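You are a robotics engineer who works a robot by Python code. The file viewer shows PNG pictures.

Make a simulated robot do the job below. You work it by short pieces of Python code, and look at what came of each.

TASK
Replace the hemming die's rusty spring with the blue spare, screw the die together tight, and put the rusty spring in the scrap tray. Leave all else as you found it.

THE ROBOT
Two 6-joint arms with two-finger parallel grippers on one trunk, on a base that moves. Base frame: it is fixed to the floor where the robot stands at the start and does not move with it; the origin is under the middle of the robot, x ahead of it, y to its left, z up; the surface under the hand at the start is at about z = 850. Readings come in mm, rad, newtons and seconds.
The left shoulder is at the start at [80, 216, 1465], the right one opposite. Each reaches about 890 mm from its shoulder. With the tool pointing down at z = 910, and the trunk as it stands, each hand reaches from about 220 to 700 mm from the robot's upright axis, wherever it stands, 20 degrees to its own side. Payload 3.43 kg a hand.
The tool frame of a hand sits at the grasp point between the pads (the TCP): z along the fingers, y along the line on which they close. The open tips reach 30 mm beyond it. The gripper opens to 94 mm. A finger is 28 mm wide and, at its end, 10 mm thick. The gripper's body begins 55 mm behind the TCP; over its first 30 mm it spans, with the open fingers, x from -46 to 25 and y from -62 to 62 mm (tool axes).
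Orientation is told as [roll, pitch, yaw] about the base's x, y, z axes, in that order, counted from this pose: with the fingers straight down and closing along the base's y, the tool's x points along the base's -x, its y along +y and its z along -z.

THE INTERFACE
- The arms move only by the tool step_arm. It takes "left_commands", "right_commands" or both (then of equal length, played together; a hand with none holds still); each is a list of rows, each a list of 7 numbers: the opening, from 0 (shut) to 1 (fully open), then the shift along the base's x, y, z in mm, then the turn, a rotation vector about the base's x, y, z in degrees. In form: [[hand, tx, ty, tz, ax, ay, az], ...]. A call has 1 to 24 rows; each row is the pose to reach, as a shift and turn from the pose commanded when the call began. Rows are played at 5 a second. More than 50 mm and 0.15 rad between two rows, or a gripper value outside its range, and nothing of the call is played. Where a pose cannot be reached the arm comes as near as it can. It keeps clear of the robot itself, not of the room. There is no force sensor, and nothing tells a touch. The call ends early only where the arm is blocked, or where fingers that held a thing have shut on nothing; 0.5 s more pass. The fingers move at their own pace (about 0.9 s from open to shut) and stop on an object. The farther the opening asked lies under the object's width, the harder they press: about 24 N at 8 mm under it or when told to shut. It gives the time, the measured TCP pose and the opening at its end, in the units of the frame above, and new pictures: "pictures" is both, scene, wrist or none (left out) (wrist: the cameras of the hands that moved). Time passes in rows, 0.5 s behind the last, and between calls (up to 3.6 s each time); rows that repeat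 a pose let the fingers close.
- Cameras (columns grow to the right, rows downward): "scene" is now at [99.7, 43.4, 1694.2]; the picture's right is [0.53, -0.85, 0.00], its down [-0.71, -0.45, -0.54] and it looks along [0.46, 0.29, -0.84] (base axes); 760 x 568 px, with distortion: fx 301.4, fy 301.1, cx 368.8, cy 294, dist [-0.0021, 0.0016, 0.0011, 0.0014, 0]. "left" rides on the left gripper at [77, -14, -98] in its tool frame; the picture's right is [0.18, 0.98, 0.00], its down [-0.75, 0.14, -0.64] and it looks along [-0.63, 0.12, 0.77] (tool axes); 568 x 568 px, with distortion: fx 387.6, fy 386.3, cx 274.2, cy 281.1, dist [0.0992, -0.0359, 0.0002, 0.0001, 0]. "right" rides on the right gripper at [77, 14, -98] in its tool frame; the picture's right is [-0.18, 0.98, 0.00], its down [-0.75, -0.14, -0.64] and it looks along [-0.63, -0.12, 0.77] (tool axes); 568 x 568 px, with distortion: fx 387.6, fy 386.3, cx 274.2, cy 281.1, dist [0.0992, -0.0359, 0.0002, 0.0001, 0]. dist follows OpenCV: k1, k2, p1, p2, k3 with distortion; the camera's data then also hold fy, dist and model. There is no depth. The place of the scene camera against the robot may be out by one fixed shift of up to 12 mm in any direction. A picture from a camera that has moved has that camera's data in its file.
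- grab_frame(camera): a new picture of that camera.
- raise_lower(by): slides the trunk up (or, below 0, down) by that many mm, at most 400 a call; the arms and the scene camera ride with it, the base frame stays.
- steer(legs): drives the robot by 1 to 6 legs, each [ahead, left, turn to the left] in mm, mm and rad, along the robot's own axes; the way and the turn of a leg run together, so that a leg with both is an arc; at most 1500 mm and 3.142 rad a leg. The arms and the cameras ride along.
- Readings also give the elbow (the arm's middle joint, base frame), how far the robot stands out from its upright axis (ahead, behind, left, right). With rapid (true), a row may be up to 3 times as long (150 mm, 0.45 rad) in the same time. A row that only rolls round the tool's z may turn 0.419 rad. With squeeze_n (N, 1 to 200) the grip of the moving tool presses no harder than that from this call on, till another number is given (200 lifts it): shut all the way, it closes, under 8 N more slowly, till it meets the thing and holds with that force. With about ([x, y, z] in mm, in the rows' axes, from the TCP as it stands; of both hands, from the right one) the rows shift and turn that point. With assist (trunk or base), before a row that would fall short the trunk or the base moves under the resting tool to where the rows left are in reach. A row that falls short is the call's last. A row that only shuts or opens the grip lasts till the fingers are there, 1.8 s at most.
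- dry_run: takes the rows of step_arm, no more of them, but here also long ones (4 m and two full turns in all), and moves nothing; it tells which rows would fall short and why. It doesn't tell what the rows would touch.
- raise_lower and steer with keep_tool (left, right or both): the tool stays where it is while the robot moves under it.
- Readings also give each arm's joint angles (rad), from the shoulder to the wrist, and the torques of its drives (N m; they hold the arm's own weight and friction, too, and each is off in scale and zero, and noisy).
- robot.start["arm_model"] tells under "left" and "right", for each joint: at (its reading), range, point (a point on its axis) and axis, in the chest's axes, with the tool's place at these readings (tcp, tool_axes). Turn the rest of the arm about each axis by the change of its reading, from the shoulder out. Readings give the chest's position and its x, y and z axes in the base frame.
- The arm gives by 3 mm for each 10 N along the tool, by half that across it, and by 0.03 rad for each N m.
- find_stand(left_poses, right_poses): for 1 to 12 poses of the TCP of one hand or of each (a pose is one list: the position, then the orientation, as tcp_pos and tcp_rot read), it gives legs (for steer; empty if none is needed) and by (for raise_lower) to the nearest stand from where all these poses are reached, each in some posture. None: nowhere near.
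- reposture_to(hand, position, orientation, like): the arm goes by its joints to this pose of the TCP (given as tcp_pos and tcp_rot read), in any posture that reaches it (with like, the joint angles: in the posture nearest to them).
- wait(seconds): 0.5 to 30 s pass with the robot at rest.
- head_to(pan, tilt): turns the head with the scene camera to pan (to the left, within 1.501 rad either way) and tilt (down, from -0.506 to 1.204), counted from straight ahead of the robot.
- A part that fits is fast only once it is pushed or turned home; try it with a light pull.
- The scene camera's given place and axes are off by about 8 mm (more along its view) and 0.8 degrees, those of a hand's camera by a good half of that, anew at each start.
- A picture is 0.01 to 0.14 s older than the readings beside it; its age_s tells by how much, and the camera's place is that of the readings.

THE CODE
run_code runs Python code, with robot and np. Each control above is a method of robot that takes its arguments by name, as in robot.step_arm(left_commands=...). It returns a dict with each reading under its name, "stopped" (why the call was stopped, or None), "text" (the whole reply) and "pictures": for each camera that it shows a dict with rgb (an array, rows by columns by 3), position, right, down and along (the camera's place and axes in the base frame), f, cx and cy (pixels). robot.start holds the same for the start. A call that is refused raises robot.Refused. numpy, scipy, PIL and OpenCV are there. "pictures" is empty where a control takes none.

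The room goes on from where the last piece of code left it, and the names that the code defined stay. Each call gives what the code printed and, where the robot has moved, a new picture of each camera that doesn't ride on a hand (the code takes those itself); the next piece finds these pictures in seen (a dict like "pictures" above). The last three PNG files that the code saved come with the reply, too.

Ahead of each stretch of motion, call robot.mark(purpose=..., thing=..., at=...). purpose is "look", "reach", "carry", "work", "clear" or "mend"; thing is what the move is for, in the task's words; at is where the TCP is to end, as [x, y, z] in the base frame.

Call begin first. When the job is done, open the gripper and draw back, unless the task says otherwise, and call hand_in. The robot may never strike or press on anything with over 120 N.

Request:
begin()

```text
The code runs in /workdir/runs/start0.
time_s: 0.0
left_tcp_pos: [408.4, 439.1, 998.1]
left_tcp_rot: [0.001, 0.002, -0.002]
left_opening: 93.9
left_joint angles: [0.597, 0.15, 0.0, 1.829, 0.0, -1.979, -0.597]
left_joint torques: [-0.51, 10.74, 0.03, 7.03, -0.1, -0.07, -0.05]
left_elbow: [153.2, 268.7, 1113.4]
right_tcp_pos: [503.9, -41.9, 997.5]
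right_tcp_rot: [-0.001, -0.001, 0.001]
right_opening: 93.9
right_joint angles: [-0.391, 0.312, 0.0, 1.606, 0.0, -1.918, 0.391]
right_joint torques: [0.72, 13.51, 0.08, 6.11, 0.08, 0.09, -0.18]
right_elbow: [214.9, -161.8, 1131.4]
trunk travel left (down, up): [-796.0, 44.0]
robot x, y, heading: [0.3, 1.5, 0.003]
stands out: [553.0, 332.0, 501.0, 307.0]
chest position: [-0.5, -0.4, 1463.4]
chest axes: [[1.0, 0.0, -0.0002], [0.0, 1.0, -0.0001], [0.0002, 0.0001, 1.0]]
head pan, tilt: [0.559, 1.0]
at 0 s; pictures: scene
```

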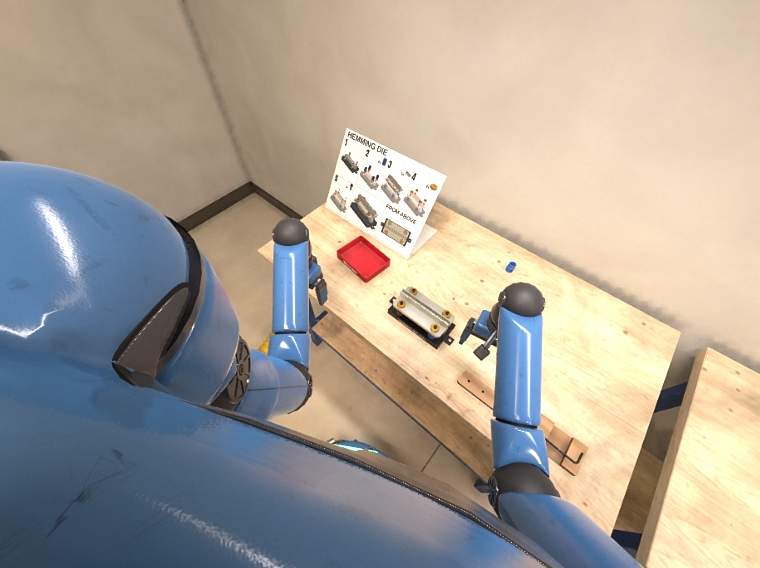

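```python
from PIL import Image
import cv2, json
print({k:v for k,v in robot.start.items() if k not in('pictures','text')})
def save(p,name,crop=None,s=1):
    im=Image.fromarray(p['rgb'] if isinstance(p,dict) else p)
    if crop: im=im.crop(crop)
    if s!=1: im=im.resize((int(im.width*s),int(im.height*s)),Image.LANCZOS)
    im.save(name)
S=robot.grab_frame(camera='scene')
print(S.keys())
sc=S['pictures']['scene']
print({k:v for k,v in sc.items() if k!='rgb'})
save(sc,'a.png',(300,110,480,290),6)
L=robot.grab_frame(camera='left')['pictures']['left']
R=robot.grab_frame(camera='right')['pictures']['right']
save(L,'l.png',s=1.7);save(R,'r.png',s=1.7)
print({k:v for k,v in R.items() if k!='rgb'})
```

```text
{'stopped': None, 'time_s': 0.0, 'left_tcp_pos': [408.4, 439.1, 998.1], 'left_tcp_rot': [0.001, 0.002, -0.002], 'left_opening': 93.9, 'left_joint angles': [0.597, 0.15, 0.0, 1.829, 0.0, -1.979, -0.597], 'left_joint torques': [-0.51, 10.74, 0.03, 7.03, -0.1, -0.07, -0.05], 'left_elbow': [153.2, 268.7, 1113.4], 'right_tcp_pos': [503.9, -41.9, 997.5], 'right_tcp_rot': [-0.001, -0.001, 0.001], 'right_opening': 93.9, 'right_joint angles': [-0.391, 0.312, 0.0, 1.606, 0.0, -1.918, 0.391], 'right_joint torques': [0.72, 13.51, 0.08, 6.11, 0.08, 0.09, -0.18], 'right_elbow': [214.9, -161.8, 1131.4], 'trunk travel left (down, up)': [-796.0, 44.0], 'robot x, y, heading': [0.3, 1.5, 0.003], 'stands out': [553.0, 332.0, 501.0, 307.0], 'chest position': [-0.5, -0.4, 1463.4], 'chest axes': [[1.0, 0.0, -0.0002], [0.0, 1.0, -0.0001], [0.0002, 0.0001, 1.0]], 'head pan, tilt': [0.559, 1.0], 'arm_model': {'left': {'at': [0.5969, 0.15045, 0.0, 1.82928, 0.0, -1.97973, -0.5969], 'range': [[-1.8675, 1.8675], [-1.15192, 2.16421], [0.0, 0.0], [0.03491, 2.56563], [-2.86234, 2.86234], [-2.00713, 2.00713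], [-3.00197, 3.00197]], 'point': [[79.7, 215.5, 102.1], [79.7, 215.5, 0.2], [93.2, 224.7, -107.3], [154.9, 266.6, -352.5], [244.2, 327.3, -346.1], [408.1, 438.7, -260.2], [408.1, 438.7, -330.2]], 'axis': [[-0.0002, -0.0001, 1.0], [0.5621, -0.8271, 0.0], [0.0, 0.0, 0.0], [0.5621, -0.8271, 0.0], [-0.7588, -0.5158, -0.3977], [0.5621, -0.827, 0.0], [-0.0001, -0.0001, 1.0]], 'slides': [False, False, False, False, False, False, False], 'tcp': [408.1, 438.7, -465.2], 'tool_axes': [[-1.0, 0.0, -0.0001], [0.0, 1.0, 0.0001], [0.0001, 0.0001, -1.0]]}, 'right': {'at': [-0.39026, 0.31189, 0.0, 1.60535, 0.0, -1.91742, 0.39026], 'range': [[-1.8675, 1.8675], [-1.15192, 2.16421], [0.0, 0.0], [0.03491, 2.56563], [-2.86234, 2.86234], [-2.00713, 2.00713], [-3.00197, 3.00197]], 'point': [[79.7, -215.8, 102.1], [79.7, -215.7, 0.2], [110.6, -203.0, -103.3], [215.2, -160.0, -333.3], [315.2, -118.8, -333.6], [503.0, -41.6, -260.2], [503.1, -41.6, -330.2]], 'axis': [[0.0002, 0.0001, -1.0], [0.3805, -0.9248, 0.0], [0.0, 0.0, 0.0], [0.3805, -0.9248, 0.0], [0.8697, 0.3578, 0.3399], [0.3804, -0.9248, 0.0001], [0.0002, 0.0, -1.0]], 'slides': [False, False, False, False, False, False, False], 'tcp': [503.1, -41.6, -465.2], 'tool_axes': [[-1.0, 0.0, -0.0002], [0.0, 1.0, 0.0], [0.0002, 0.0, -1.0]]}}}
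dict_keys(['stopped', 'text', 'taken', 'pictures'])
{'position': array([  99.7,   43.4, 1694.2]), 'right': array([ 0.5298, -0.8481,  0.    ]), 'down': array([-0.7139, -0.4459, -0.5399]), 'along': array([ 0.4579,  0.286 , -0.8418]), 'f': 301.4, 'cx': 368.8, 'cy': 294.0, 'fy': 301.1, 'dist': array([-0.0021,  0.0016,  0.0011,  0.0014,  0.    ]), 'model': 'radial', 'age_s': 0.051}
{'position': array([ 426.4,  -25.6, 1095.1]), 'right': array([1.834e-01, 9.830e-01, 7.000e-04]), 'down': array([ 0.7543, -0.1411,  0.6411]), 'along': array([ 0.6303, -0.117 , -0.7675]), 'f': 387.6, 'cx': 274.2, 'cy': 281.1, 'fy': 386.3, 'dist': array([ 0.0992, -0.0359,  0.0002,  0.0001,  0.    ]), 'model': 'radial', 'age_s': 0.017}
at 0 s; pictures: a.png, l.png, r.png
```

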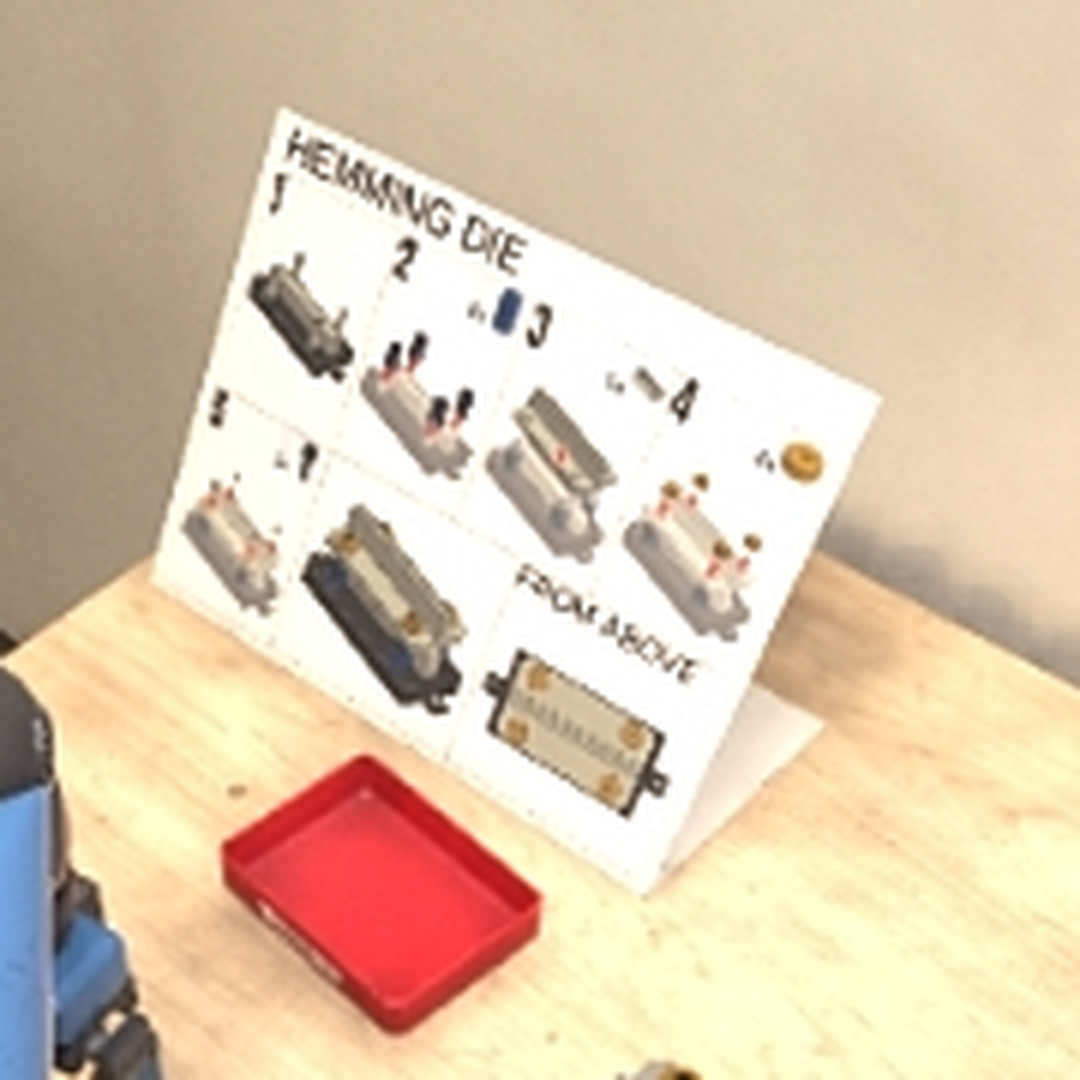

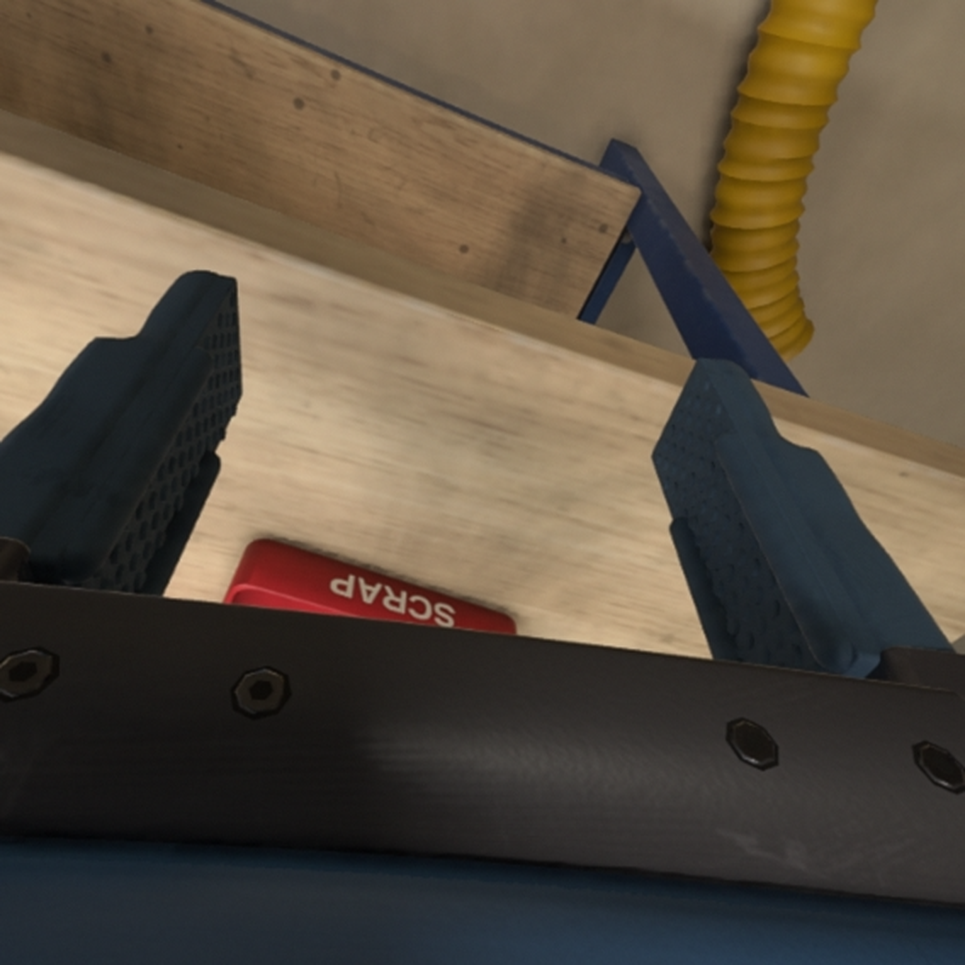

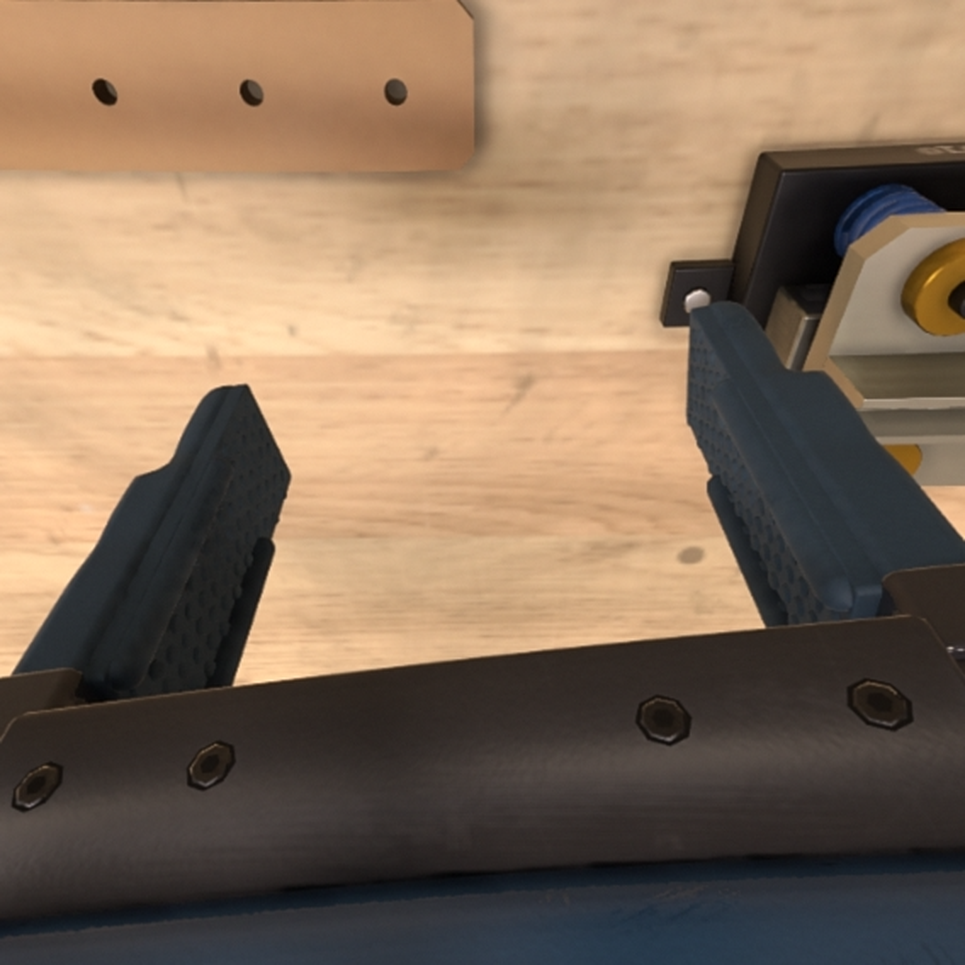

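```python
def avg(cam,n=6):
    ps=[robot.grab_frame(camera=cam)['pictures'][cam] for i in range(n)]
    p=dict(ps[-1]); p['rgb']=np.mean([q['rgb'].astype(float) for q in ps],0).round().astype(np.uint8)
    return p
sc=avg('scene',8)
save(sc,'a.png',(370,240,540,370),6)
save(sc,'b.png',(440,350,620,500),6)
def ray(p,u,v):
    K=np.array([[p['f'],0,p['cx']],[0,p.get('fy',p['f']),p['cy']],[0,0,1.]])
    n=cv2.undistortPoints(np.array([[[u,v]]],float),K,np.array(p['dist'],float))[0,0]
    d=n[0]*np.array(p['right'])+n[1]*np.array(p['down'])+np.array(p['along'])
    return np.array(p['position'],float),d/np.linalg.norm(d)
def onz(p,u,v,z):
    o,d=ray(p,u,v); return o+d*(z-o[2])/d[2]
def proj(p,P):
    P=np.atleast_2d(np.array(P,float))-np.array(p['position'])
    c=np.stack([P@np.array(p['right']),P@np.array(p['down']),P@np.array(p['along'])],1)
    K=np.array([[p['f'],0,p['cx']],[0,p.get('fy',p['f']),p['cy']],[0,0,1.]])
    return cv2.projectPoints(c,np.zeros(3),np.zeros(3),K,np.array(p['dist'],float))[0][:,0]
for n,(u,v) in dict(spring=(510,270),tray=(363,260),die=(421,320),rack0=(465,378),rack1=(580,460),tl=(257,250),tr=(680,333),tfront=(490,436)).items(): print(n,onz(sc,u,v,850).round())
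```

```text
spring [906. -36. 850.]
tray [671. 425. 850.]
die [563. 139. 850.]
rack0 [464. -49. 850.]
rack1 [ 423. -365.  850.]
tl [504. 781. 850.]
tr [ 944. -553.  850.]
tfront [ 357. -160.  850.]
at 0 s; pictures: a.png, b.png
```

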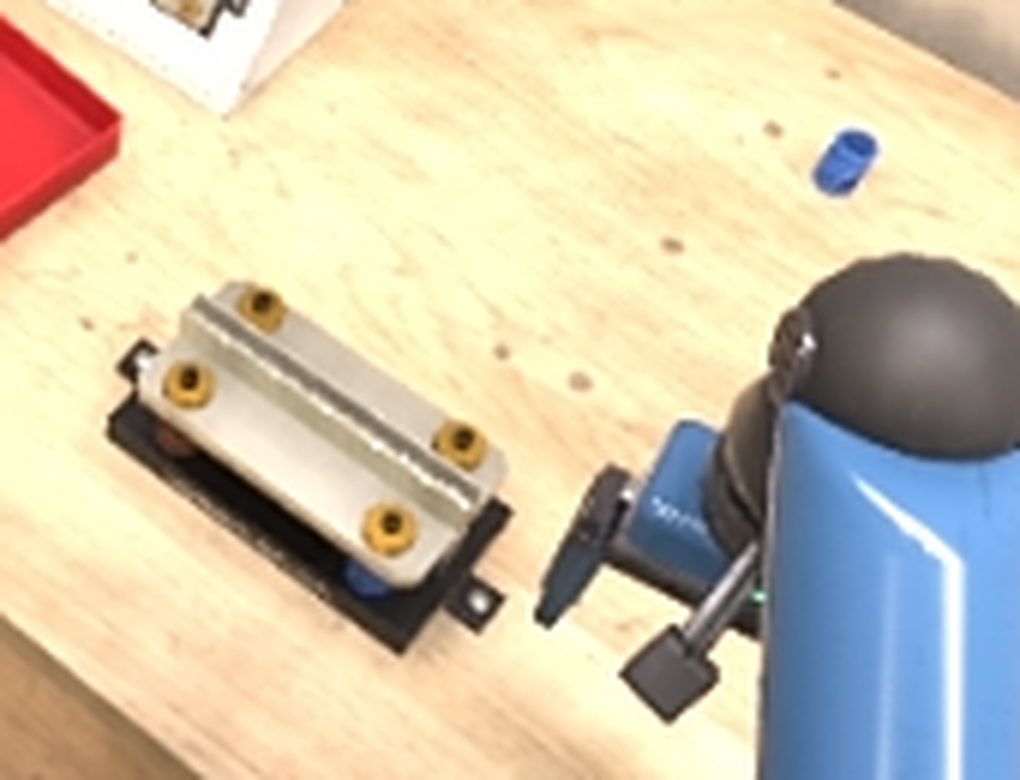

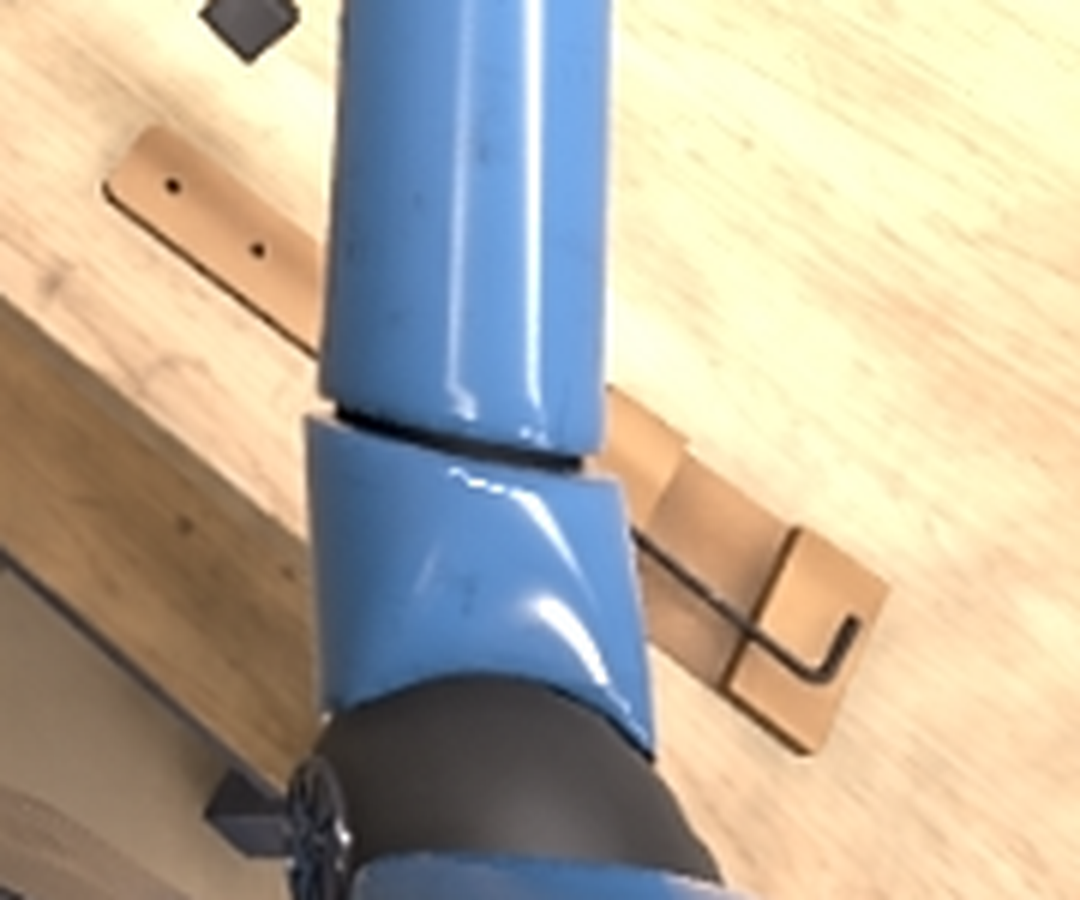

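```python
from scipy.spatial.transform import Rotation as Rot
from scipy.optimize import least_squares
src=np.float32([[300+283/6,110+107/6],[300+880/6,110+398/6],[300+645/6,110+893/6],[300+152/6,110+580/6]])-0.5
H=cv2.getPerspectiveTransform(src,np.float32([[0,0],[1200,0],[1200,850],[0,850]]))
save(cv2.warpPerspective(sc['rgb'],H,(1200,850),flags=cv2.INTER_LANCZOS4),'a.png')
def ortho(p,z,x0,x1,y0,y1,s=1.0):
    # top view: up=+x, left=+y
    xs=np.arange(x1,x0,-1/s); ys=np.arange(y1,y0,-1/s)
    X,Y=np.meshgrid(xs,ys,indexing='ij')
    P=np.stack([X,Y,np.full_like(X,z)],-1)-np.array(p['position'])
    c=np.stack([P@np.array(p['right']),P@np.array(p['down']),P@np.array(p['along'])],-1)
    a=c[...,0]/c[...,2]; b=c[...,1]/c[...,2]; r2=a*a+b*b
    k1,k2,p1,p2,k3=p['dist']; f=1+k1*r2+k2*r2*r2
    u=(a*f+2*p1*a*b+p2*(r2+2*a*a))*p['f']+p['cx']; v=(b*f+p1*(r2+2*b*b)+2*p2*a*b)*p['fy']+p['cy']
    u[(c[...,2]<=0)|(r2>3)]=-10
    return cv2.remap(p['rgb'],u.astype(np.float32),v.astype(np.float32),cv2.INTER_CUBIC)
save(ortho(sc,850,200,1200,-600,850,0.8),'b.png')
AM=robot.start['arm_model']
R0=np.diag([-1.,1,-1])
def fk(h,q,full=False):
    m=AM[h]; Rm=np.eye(3); t=np.zeros(3); pts=[]
    for i in range(7):
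        a=np.array(m['axis'][i]); p=np.array(m['point'][i]); pts.append(Rm@p+t)
        if np.linalg.norm(a)<.5: continue
        Ri=Rot.from_rotvec(a/np.linalg.norm(a)*(q[i]-m['at'][i])).as_matrix()
        t=t+Rm@(p-Ri@p); Rm=Rm@Ri
    P=Rm@np.array(m['tcp'])+t; Rt=Rm@np.array(m['tool_axes']).T
    return (P,Rt,pts) if full else (P,Rt)
idx=[0,1,3,4,5,6]
def ik(h,P,Rt,q0=None,chest=(0,0,1463.4),Rc=np.eye(3)):
    m=AM[h]; q0=np.array(m['at'] if q0 is None else q0,float); rg=np.array(m['range'])[idx]
    P=Rc.T@(np.array(P)-np.array(chest)); Rt=Rc.T@Rt
    def f(x):
        q=np.zeros(7); q[idx]=x; p,r=fk(h,q)
        return np.r_[p-P,200*Rot.from_matrix(r@Rt.T).as_rotvec()]
    s=least_squares(f,np.clip(q0[idx],rg[:,0]+1e-4,rg[:,1]-1e-4),bounds=(rg[:,0],rg[:,1]))
    q=np.zeros(7); q[idx]=s.x
    return q,np.linalg.norm(s.fun)
def Rrpy(r): return Rot.from_euler('xyz',r).as_matrix()@R0
def rpy(Rt): return Rot.from_matrix(Rt@R0.T).as_euler('xyz')
np.set_printoptions(precision=3,suppress=True,linewidth=160)
for r in range(250,750,50):
    print(r,[z for z in range(860,1200,20) if ik('left',[80+r,216,z],R0)[1]<1][-1:] ,[z for z in range(760,1200,20) if ik('left',[80+r,216,z],R0)[1]<1][:1])
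def tri(*obs):
    A=np.zeros((3,3));b=np.zeros(3);rs=[]
    for p,u,v in obs:
        o,d=ray(p,u,v); M=np.eye(3)-np.outer(d,d); A+=M;b+=M@o; rs.append((o,M))
    X=np.linalg.solve(A,b); return X,[round(float(np.linalg.norm(M@(X-o))),2) for o,M in rs]
print(tri((sc,370+390/6-.5,240+527/6-.5),(R,972/1.7,293/1.7)))
print(tri((sc,370+480/6-.5,240+600/6-.5),(R,697/1.7,300/1.7)))
print(tri((sc,440+173/6-.5,350+185/6-.5),(R,396/1.7,92/1.7)))
print(tri((sc,440+258/6-.5,350+250/6-.5),(R,252/1.7,92/1.7)))
```

```text
250 [1000] [760]
300 [980] [760]
350 [980] [760]
400 [1000] [760]
450 [1020] [760]
500 [1040] [800]
550 [1080] [860]
600 [1140] [940]
650 [1180] [1060]
700 [] []
(array([522.797,  87.482, 928.462]), [2.82, 2.82])
(array([541.895,  36.27 , 869.645]), [2.58, 2.58])
(array([467.275, -58.714, 838.743]), [1.86, 1.86])
(array([ 459.561, -104.867,  838.098]), [0.82, 0.82])
at 0 s; pictures: a.png, b.png
```

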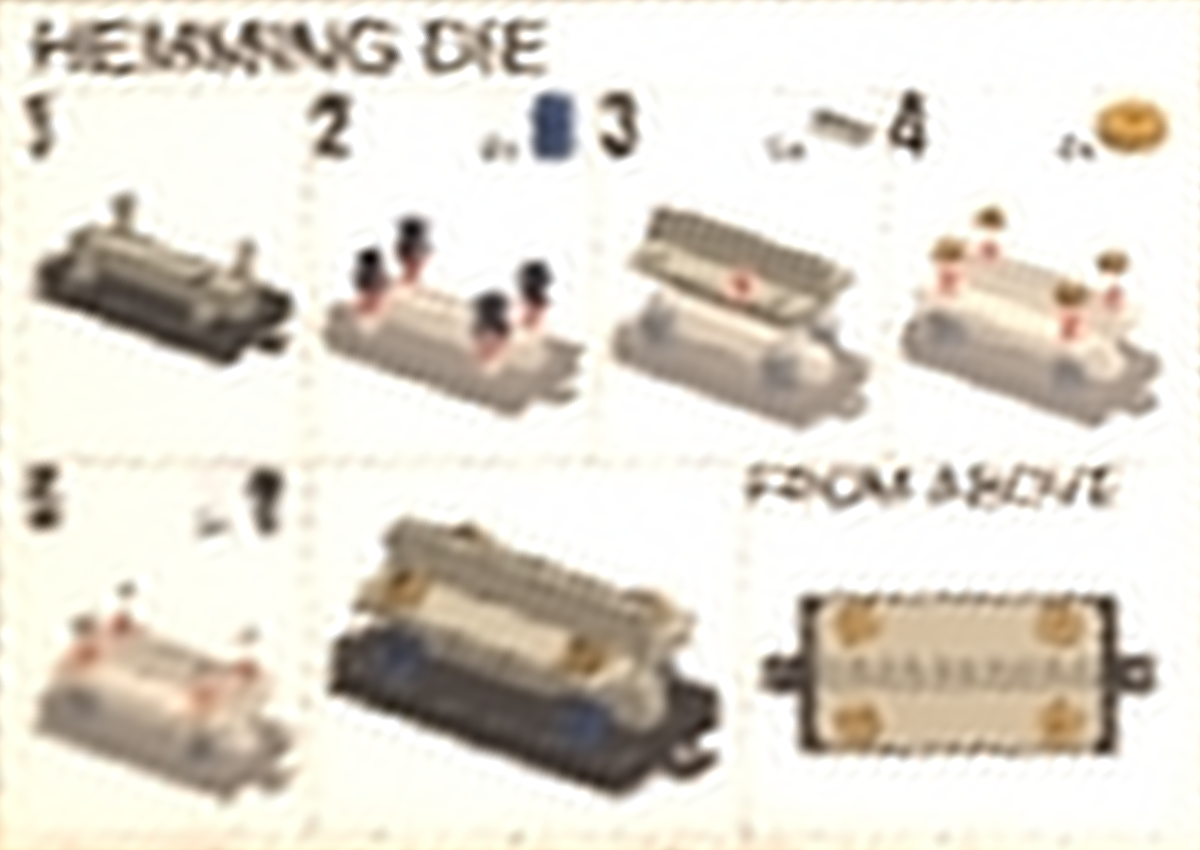

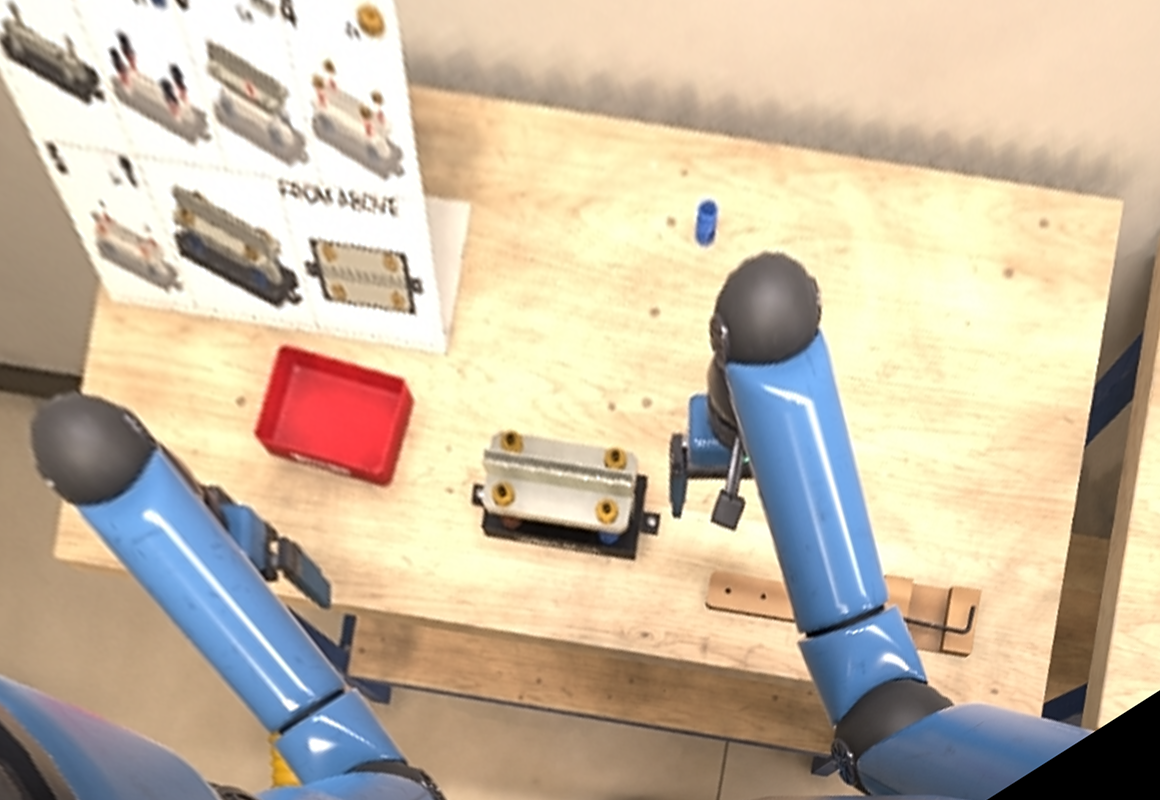

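```python
import pickle
from scipy.spatial.transform import Slerp
def Rz(d): return Rot.from_euler('z',d,degrees=True).as_matrix()
def Rx(d): return Rot.from_euler('x',d,degrees=True).as_matrix()
def Ry(d): return Rot.from_euler('y',d,degrees=True).as_matrix()
last=dict(robot.start)
cmd={'left':[np.array([408.1,438.7,998.]),R0.copy(),94.],'right':[np.array([503.1,-41.6,998.]),R0.copy(),94.]}
def meas(h): return np.array(last[h+'_tcp_pos'],float),Rrpy(last[h+'_tcp_rot'])
shots=[]
def shot(h,n=3,tag=''):
    p=avg(h,n); p['h']=h; p['tag']=tag
    p['P'],p['R']=meas(h); p['cP'],p['cR']=cmd[h][0].copy(),cmd[h][1].copy(); p['open']=last[h+'_opening']; p['q']=last[h+'_joint angles']
    p['rd']={k:v for k,v in last.items() if k not in('pictures','text','arm_model')}
    p['i']=len(shots); shots.append(p); return p
def plan(h,wps,v=40,w=0.135,n=None,ease=True):
    Ps=[cmd[h][0]];Rs=[cmd[h][1]];Os=[cmd[h][2]]
    for P,Rt,o in wps:
        Ps.append(Ps[-1] if P is None else np.array(P,float)); Rs.append(Rs[-1] if Rt is None else Rt); Os.append(Os[-1] if o is None else o)
    c=[0]
    for i in range(1,len(Ps)):
        c.append(c[-1]+max(np.linalg.norm(Ps[i]-Ps[i-1])/v,Rot.from_matrix(Rs[i]@Rs[i-1].T).magnitude()/w,1e-3))
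    c=np.array(c); T=c[-1]
    def wts(n):
        a=np.ones(n)
        if ease and n>=3: a[0]=.5;a[-1]=.4
        return a
    if n is None:
        n=1
        while wts(n).sum()<T-1e-6: n+=1
    s=np.minimum(np.cumsum(wts(n))/wts(n).sum()*T,T)
    sl=Slerp(c,Rot.from_matrix(np.array(Rs))); Ps=np.array(Ps)
    return [(np.array([np.interp(t,c,Ps[:,k]) for k in range(3)]),sl(t).as_matrix(),float(np.interp(t,c,Os))) for t in s]
def rows(h,poses):
    return [[float(np.clip(o/94,0,1))]+list(map(float,P-cmd[h][0]))+list(map(float,Rot.from_matrix(Rt@cmd[h][1].T).as_rotvec(degrees=True))) for P,Rt,o in poses]
def status(hs=('left','right')):
    for h in hs:
        P,Rt=meas(h)
        print(h,'P',P,'err',(P-cmd[h][0]).round(1),'rerr',Rot.from_matrix(Rt@cmd[h][1].T).as_rotvec(degrees=True).round(2),'open',last[h+'_opening'],'q',last[h+'_joint angles'],'tq',last[h+'_joint torques'])
def play(pl,quiet=False,**kw):
    n=len(next(iter(pl.values()))); k=int(np.ceil(n/24)); b=np.linspace(0,n,k+1).round().astype(int)
    for i in range(k):
        r=robot.step_arm(**{h+'_commands':rows(h,p[b[i]:b[i+1]]) for h,p in pl.items()},**kw)
        last.update(r)
        for h,p in pl.items(): cmd[h]=list(p[b[i+1]-1])
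        if r['stopped']:
            print('STOPPED',r['text']); status(pl.keys()); raise RuntimeError('stopped')
    if not quiet: status(pl.keys()); print('t',last['time_s'],'chest',last['chest position'])
    return r
def go(left=None,right=None,v=40,w=0.135,quiet=False,**kw):
    W={h:x for h,x in (('left',left),('right',right)) if x}
    n=max(len(plan(h,x,v,w)) for h,x in W.items())
    return play({h:plan(h,x,v,w,n) for h,x in W.items()},quiet,**kw)
def dry(left=None,right=None):
    d={}
    for h,x in (('left',left),('right',right)):
        if x:
            ps=[];cur=list(cmd[h])
            for wp in x:
                cur=[cur[k] if wp[k] is None else (np.array(wp[k],float) if k<2 else wp[k]) for k in range(3)]; ps.append(cur)
            d[h+'_commands']=rows(h,ps)
    print(robot.dry_run(**d)['text'])
shot('left');shot('right')
robot.mark(purpose='look',thing='hemming die and hex key',at=[470,240,1000])
r=go(left=[([470,240,1000],Rz(-15)@R0,None)],right=[([430,-230,980],Rz(-15)@R0,None)])
print(r['text'])
a=shot('left');b=shot('right');save(a,'l.png',s=1.8);save(b,'r.png',s=1.8)
```

```text
left P [ 470.2  240.1 1000.6] err [0.2 0.1 0.6] rerr [-0.01  0.18  0.16] open 93.9 q [0.061, 0.138, 0.0, 1.85, 0.002, -1.991, -0.319] tq [-0.67, 10.17, -0.09, 6.75, 0.04, -0.01, -0.03]
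right P [ 430.8 -229.7  981.6] err [0.8 0.3 1.6] rerr [-0.13 -0.03  0.22] open 93.9 q [0.04, 0.014, 0.0, 1.939, -0.002, -1.951, 0.216] tq [0.2, 9.42, 0.19, 5.86, 0.02, 0.06, -0.1]
t 1.9 chest [-0.4, -0.1, 1463.4]
time_s: 1.9
left_tcp_pos: [470.2, 240.1, 1000.6]
left_tcp_rot: [-0.001, 0.003, -0.259]
left_opening: 93.9
left_joint angles: [0.061, 0.138, 0.0, 1.85, 0.002, -1.991, -0.319]
left_joint torques: [-0.67, 10.17, -0.09, 6.75, 0.04, -0.01, -0.03]
left_elbow: [164.3, 221.2, 1110.4]
right_tcp_pos: [430.8, -229.7, 981.6]
right_tcp_rot: [-0.002, -0.001, -0.258]
right_opening: 93.9
right_joint angles: [0.04, 0.014, 0.0, 1.939, -0.002, -1.951, 0.216]
right_joint torques: [0.2, 9.42, 0.19, 5.86, 0.02, 0.06, -0.1]
right_elbow: [121.9, -217.1, 1103.7]
left joints allow a turn about the tool's z of: [2.618, -3.316]
right joints allow a turn about the tool's z of: [2.793, -3.142]
trunk travel left (down, up): [-796.0, 44.0]
robot x, y, heading: [0.3, 1.5, 0.003]
stands out: [519.0, 332.0, 305.0, 304.0]
chest position: [-0.4, -0.1, 1463.4]
chest axes: [[1.0, 0.0001, -0.0003], [-0.0001, 1.0, -0.0003], [0.0003, 0.0003, 1.0]]
head pan, tilt: [0.559, 1.0]
at 2 s; pictures: scene, l.png, r.png
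```

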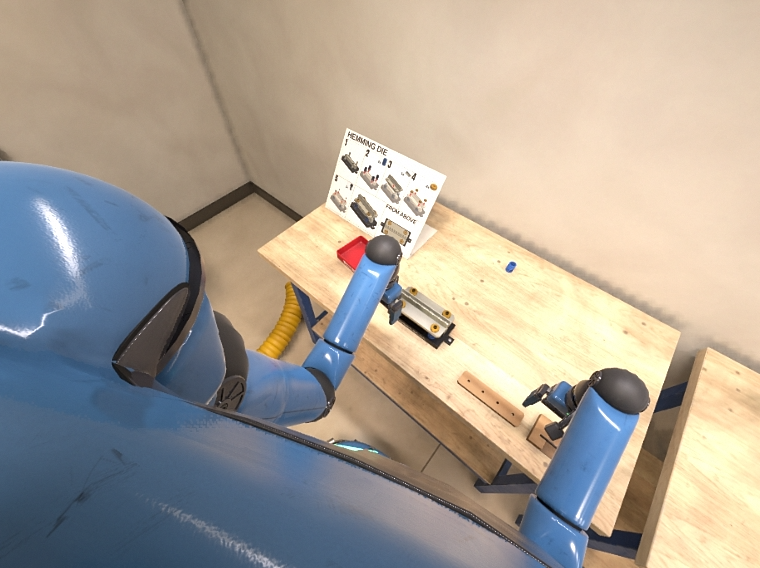

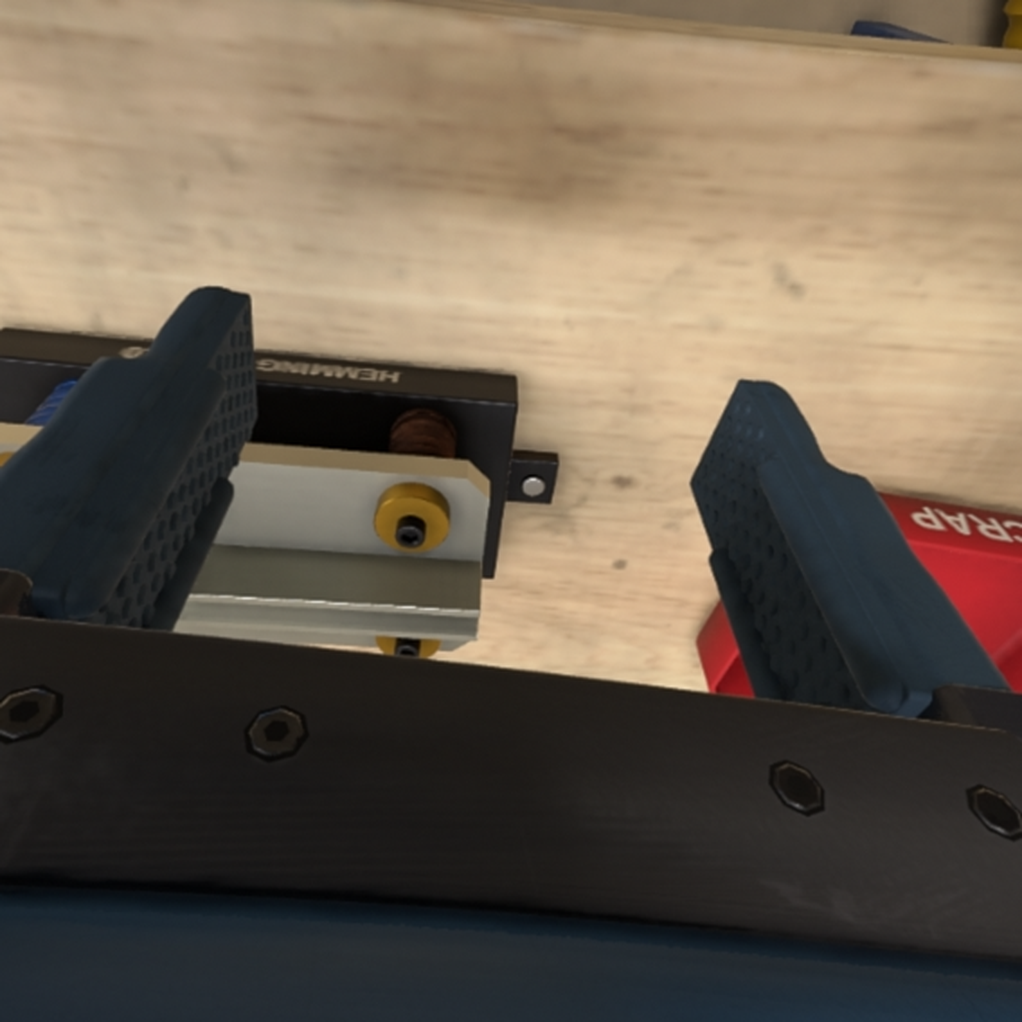

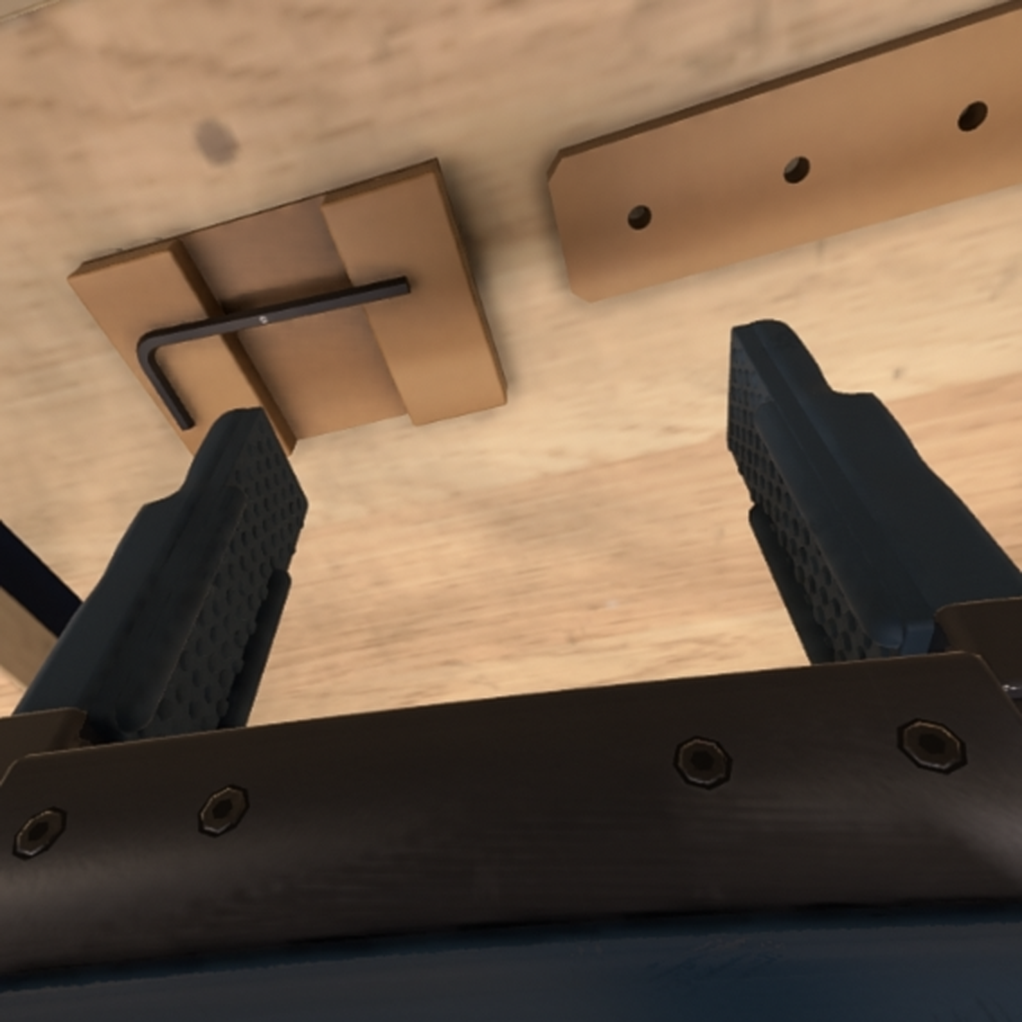

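```python
from PIL import ImageDraw
def zoom(p,name,c,half=40,s=None,gain=1.0,gamma=1.0,pts=None,lines=None,grid=True):
    if np.isscalar(half): half=(half,half)
    s=s or int(1000/(2*max(half)))
    u0,v0=int(round(c[0]-half[0])),int(round(c[1]-half[1]))
    im=Image.fromarray(p['rgb']).crop((u0,v0,u0+2*half[0],v0+2*half[1])).resize((2*half[0]*s,2*half[1]*s),Image.BICUBIC)
    x=np.clip((np.asarray(im)/255.*gain),0,1)**gamma
    im=Image.fromarray((x*255).astype(np.uint8)); d=ImageDraw.Draw(im)
    T=lambda u,v:((u-u0+.5)*s,(v-v0+.5)*s)
    st=10 if max(half)<=60 else 20 if max(half)<=150 else 50
    if max(half)<=25: st=5
    if grid:
        for u in range((u0//st+1)*st,u0+2*half[0],st): X=T(u,0)[0]; d.line([X,0,X,10],fill='cyan'); d.text((X+2,10),str(u),fill='cyan')
        for v in range((v0//st+1)*st,v0+2*half[1],st): Y=T(0,v)[1]; d.line([0,Y,10,Y],fill='cyan'); d.text((12,Y-5),str(v),fill='cyan')
    if pts is not None:
        for u,v in pts: X,Y=T(u,v); d.ellipse([X-2,Y-2,X+2,Y+2],fill='red')
    for ln in lines or []:
        d.line([T(u,v) for u,v in ln],fill='lime',width=1)
    if name: im.save(name); print(name,'u=%g+X/%d v=%g+Y/%d'%(u0-.5,s,v0-.5,s))
    return im
a=shots[2];b=shots[3]
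zoom(a,'a.png',(228,290),30,gain=1.6,gamma=.7)
zoom(b,'b.png',(155,185),(100,70),gain=1.2,gamma=.7)
print(tri((shots[1],252/1.7-.5,92/1.7-.5),(b,972/1.8-.5,115/1.8-.5)))
print(tri((shots[1],105/1.7-.5,92/1.7-.5),(b,796/1.8-.5,169/1.8-.5)))
for z in (865,870,875):
  print([onz(b,u/1.8,v/1.8,z).round(1) for u,v in((409,286),(141,346),(188,428))])
```

```text
a.png u=197.5+X/16 v=259.5+Y/16
b.png u=54.5+X/5 v=114.5+Y/5
(array([456.29 , -98.245, 857.414]), [0.22, 0.22])
(array([ 449.188, -142.312,  856.972]), [0.26, 0.26])
[array([ 428. , -257.9,  865. ]), array([ 409.3, -348.1,  865. ]), array([ 440.8, -356.6,  865. ])]
[array([ 426.4, -256.4,  870. ]), array([ 408.1, -344.5,  870. ]), array([ 438.9, -352.8,  870. ])]
[array([ 424.7, -255. ,  875. ]), array([ 406.9, -341. ,  875. ]), array([ 437. , -349.1,  875. ])]
at 2 s; pictures: a.png, b.png
```

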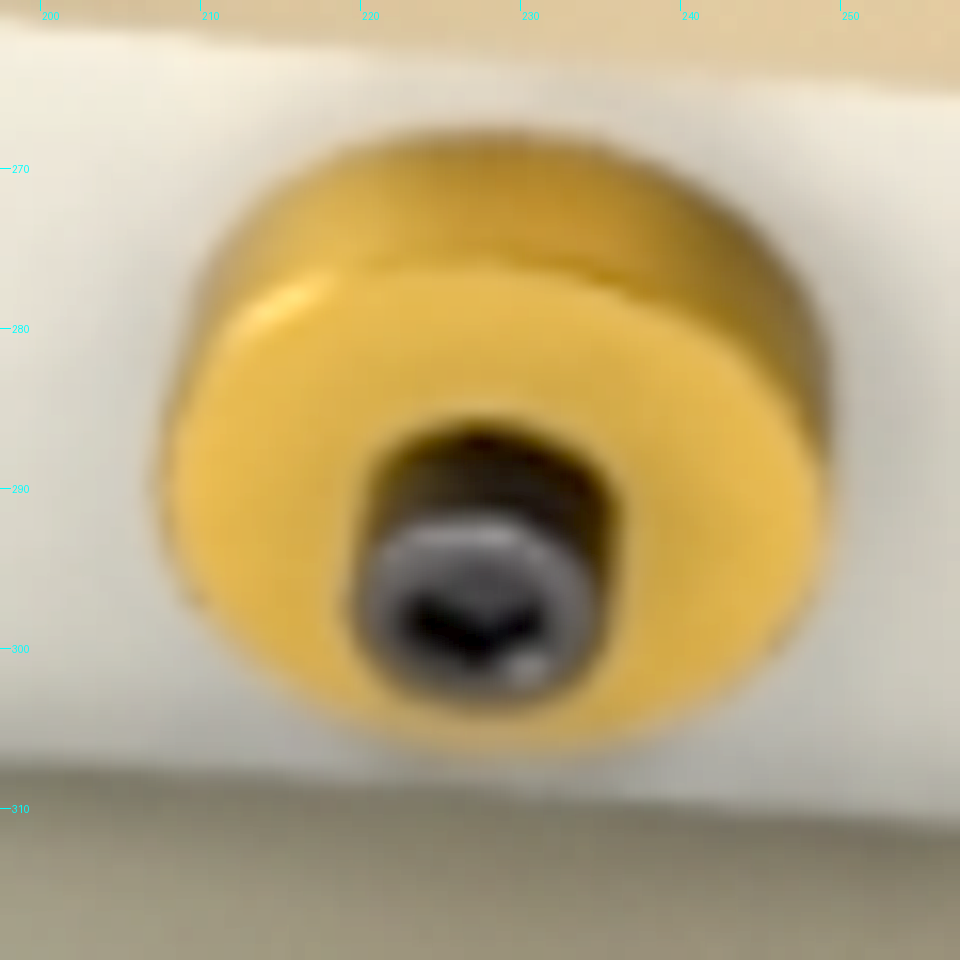

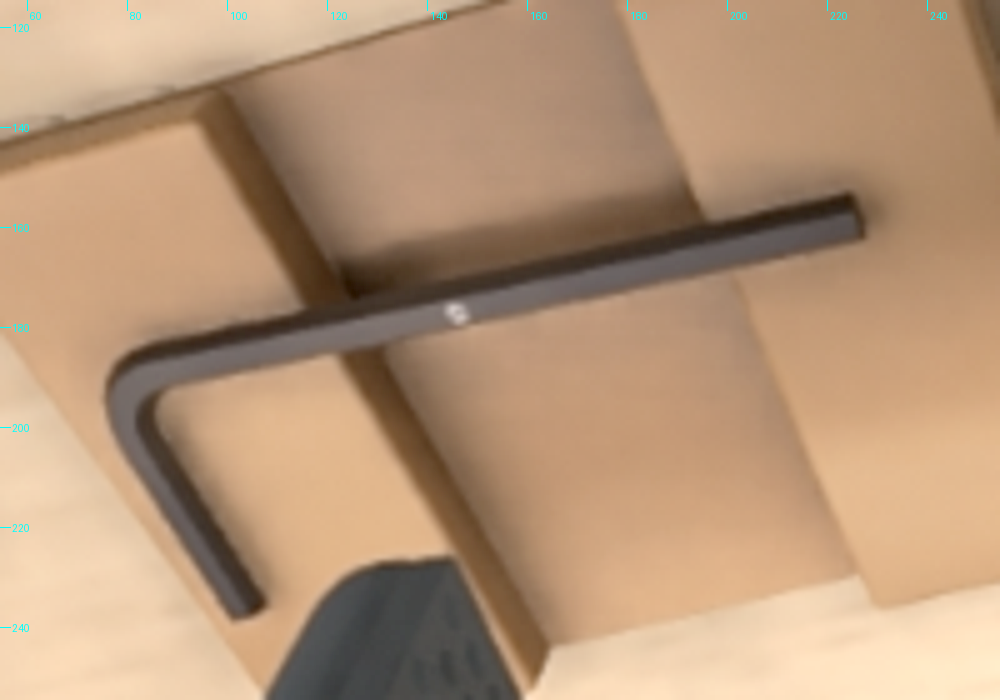

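```python
import time; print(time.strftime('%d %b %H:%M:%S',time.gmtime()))
robot.mark(purpose='reach',thing='hex key',at=[430,-230,1020])
r=robot.raise_lower(by=40); last.update(r); status()
for h in cmd: cmd[h][0]=cmd[h][0]+[0,0,40]
shot('left');shot('right')
r=robot.steer(legs=[[92,91,0.175]],keep_tool='both'); last.update(r); print(r['text']); status()
r=robot.head_to(pan=-0.3,tilt=1.05); last.update(r)
a=shot('left');b=shot('right');save(a,'l.png',s=1.8);save(b,'r.png',s=1.8)
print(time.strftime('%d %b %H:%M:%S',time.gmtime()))
```

```text
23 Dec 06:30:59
left P [ 468.7  238.6 1040.9] err [-1.3 -1.4 40.9] rerr [-0.15  0.1   0.16] open 93.9 q [0.063, 0.134, 0.0, 1.854, 0.003, -1.991, -0.319] tq [-0.37, 10.98, 0.0, 6.65, -0.04, -0.18, 0.01]
right P [ 431.7 -229.3 1021. ] err [ 1.7  0.7 41. ] rerr [-0.21  0.11  0.22] open 93.9 q [0.04, 0.014, 0.0, 1.939, -0.003, -1.953, 0.216] tq [1.04, 8.92, 0.42, 6.23, 0.12, -0.08, -0.13]
time_s: 6.3
left_tcp_pos: [471.7, 238.5, 1040.9]
left_tcp_rot: [0.0, -0.002, -0.263]
left_opening: 93.9
left_joint angles: [-0.417, 0.04, 0.0, 1.969, 0.002, -2.009, -0.019]
left_joint torques: [-0.63, 8.54, 0.29, 6.63, 0.0, -0.07, -0.09]
left_elbow: [176.8, 310.9, 1143.2]
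right_tcp_pos: [431.0, -231.8, 1021.0]
right_tcp_rot: [0.003, 0.002, -0.259]
right_opening: 93.9
right_joint angles: [0.695, -0.22, 0.0, 2.173, 0.003, -1.957, -0.258]
right_joint torques: [0.57, 4.82, 0.08, 6.31, 0.04, 0.02, -0.09]
right_elbow: [162.1, -76.7, 1143.1]
trunk travel left (down, up): [-836.0, 4.0]
robot x, y, heading: [86.1, 97.1, 0.175]
stands out: [456.0, 380.0, 376.0, 448.0]
chest position: [84.2, 98.0, 1504.7]
chest axes: [[0.9848, 0.1737, -0.0001], [-0.1737, 0.9848, 0.0005], [0.0002, -0.0004, 1.0]]
head pan, tilt: [0.559, 1.0]
left P [ 471.7  238.5 1040.9] err [ 1.7 -1.5  0.9] rerr [-0.03 -0.11 -0.07] open 93.9 q [-0.417, 0.04, 0.0, 1.969, 0.002, -2.009, -0.019] tq [-0.63, 8.54, 0.29, 6.63, 0.0, -0.07, -0.09]
right P [ 431.  -231.8 1021. ] err [ 1.  -1.8  1. ] rerr [0.2  0.07 0.16] open 93.9 q [0.695, -0.22, 0.0, 2.173, 0.003, -1.957, -0.258] tq [0.57, 4.82, 0.08, 6.31, 0.04, 0.02, -0.09]
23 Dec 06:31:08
at 8 s; pictures: scene, l.png, r.png
```

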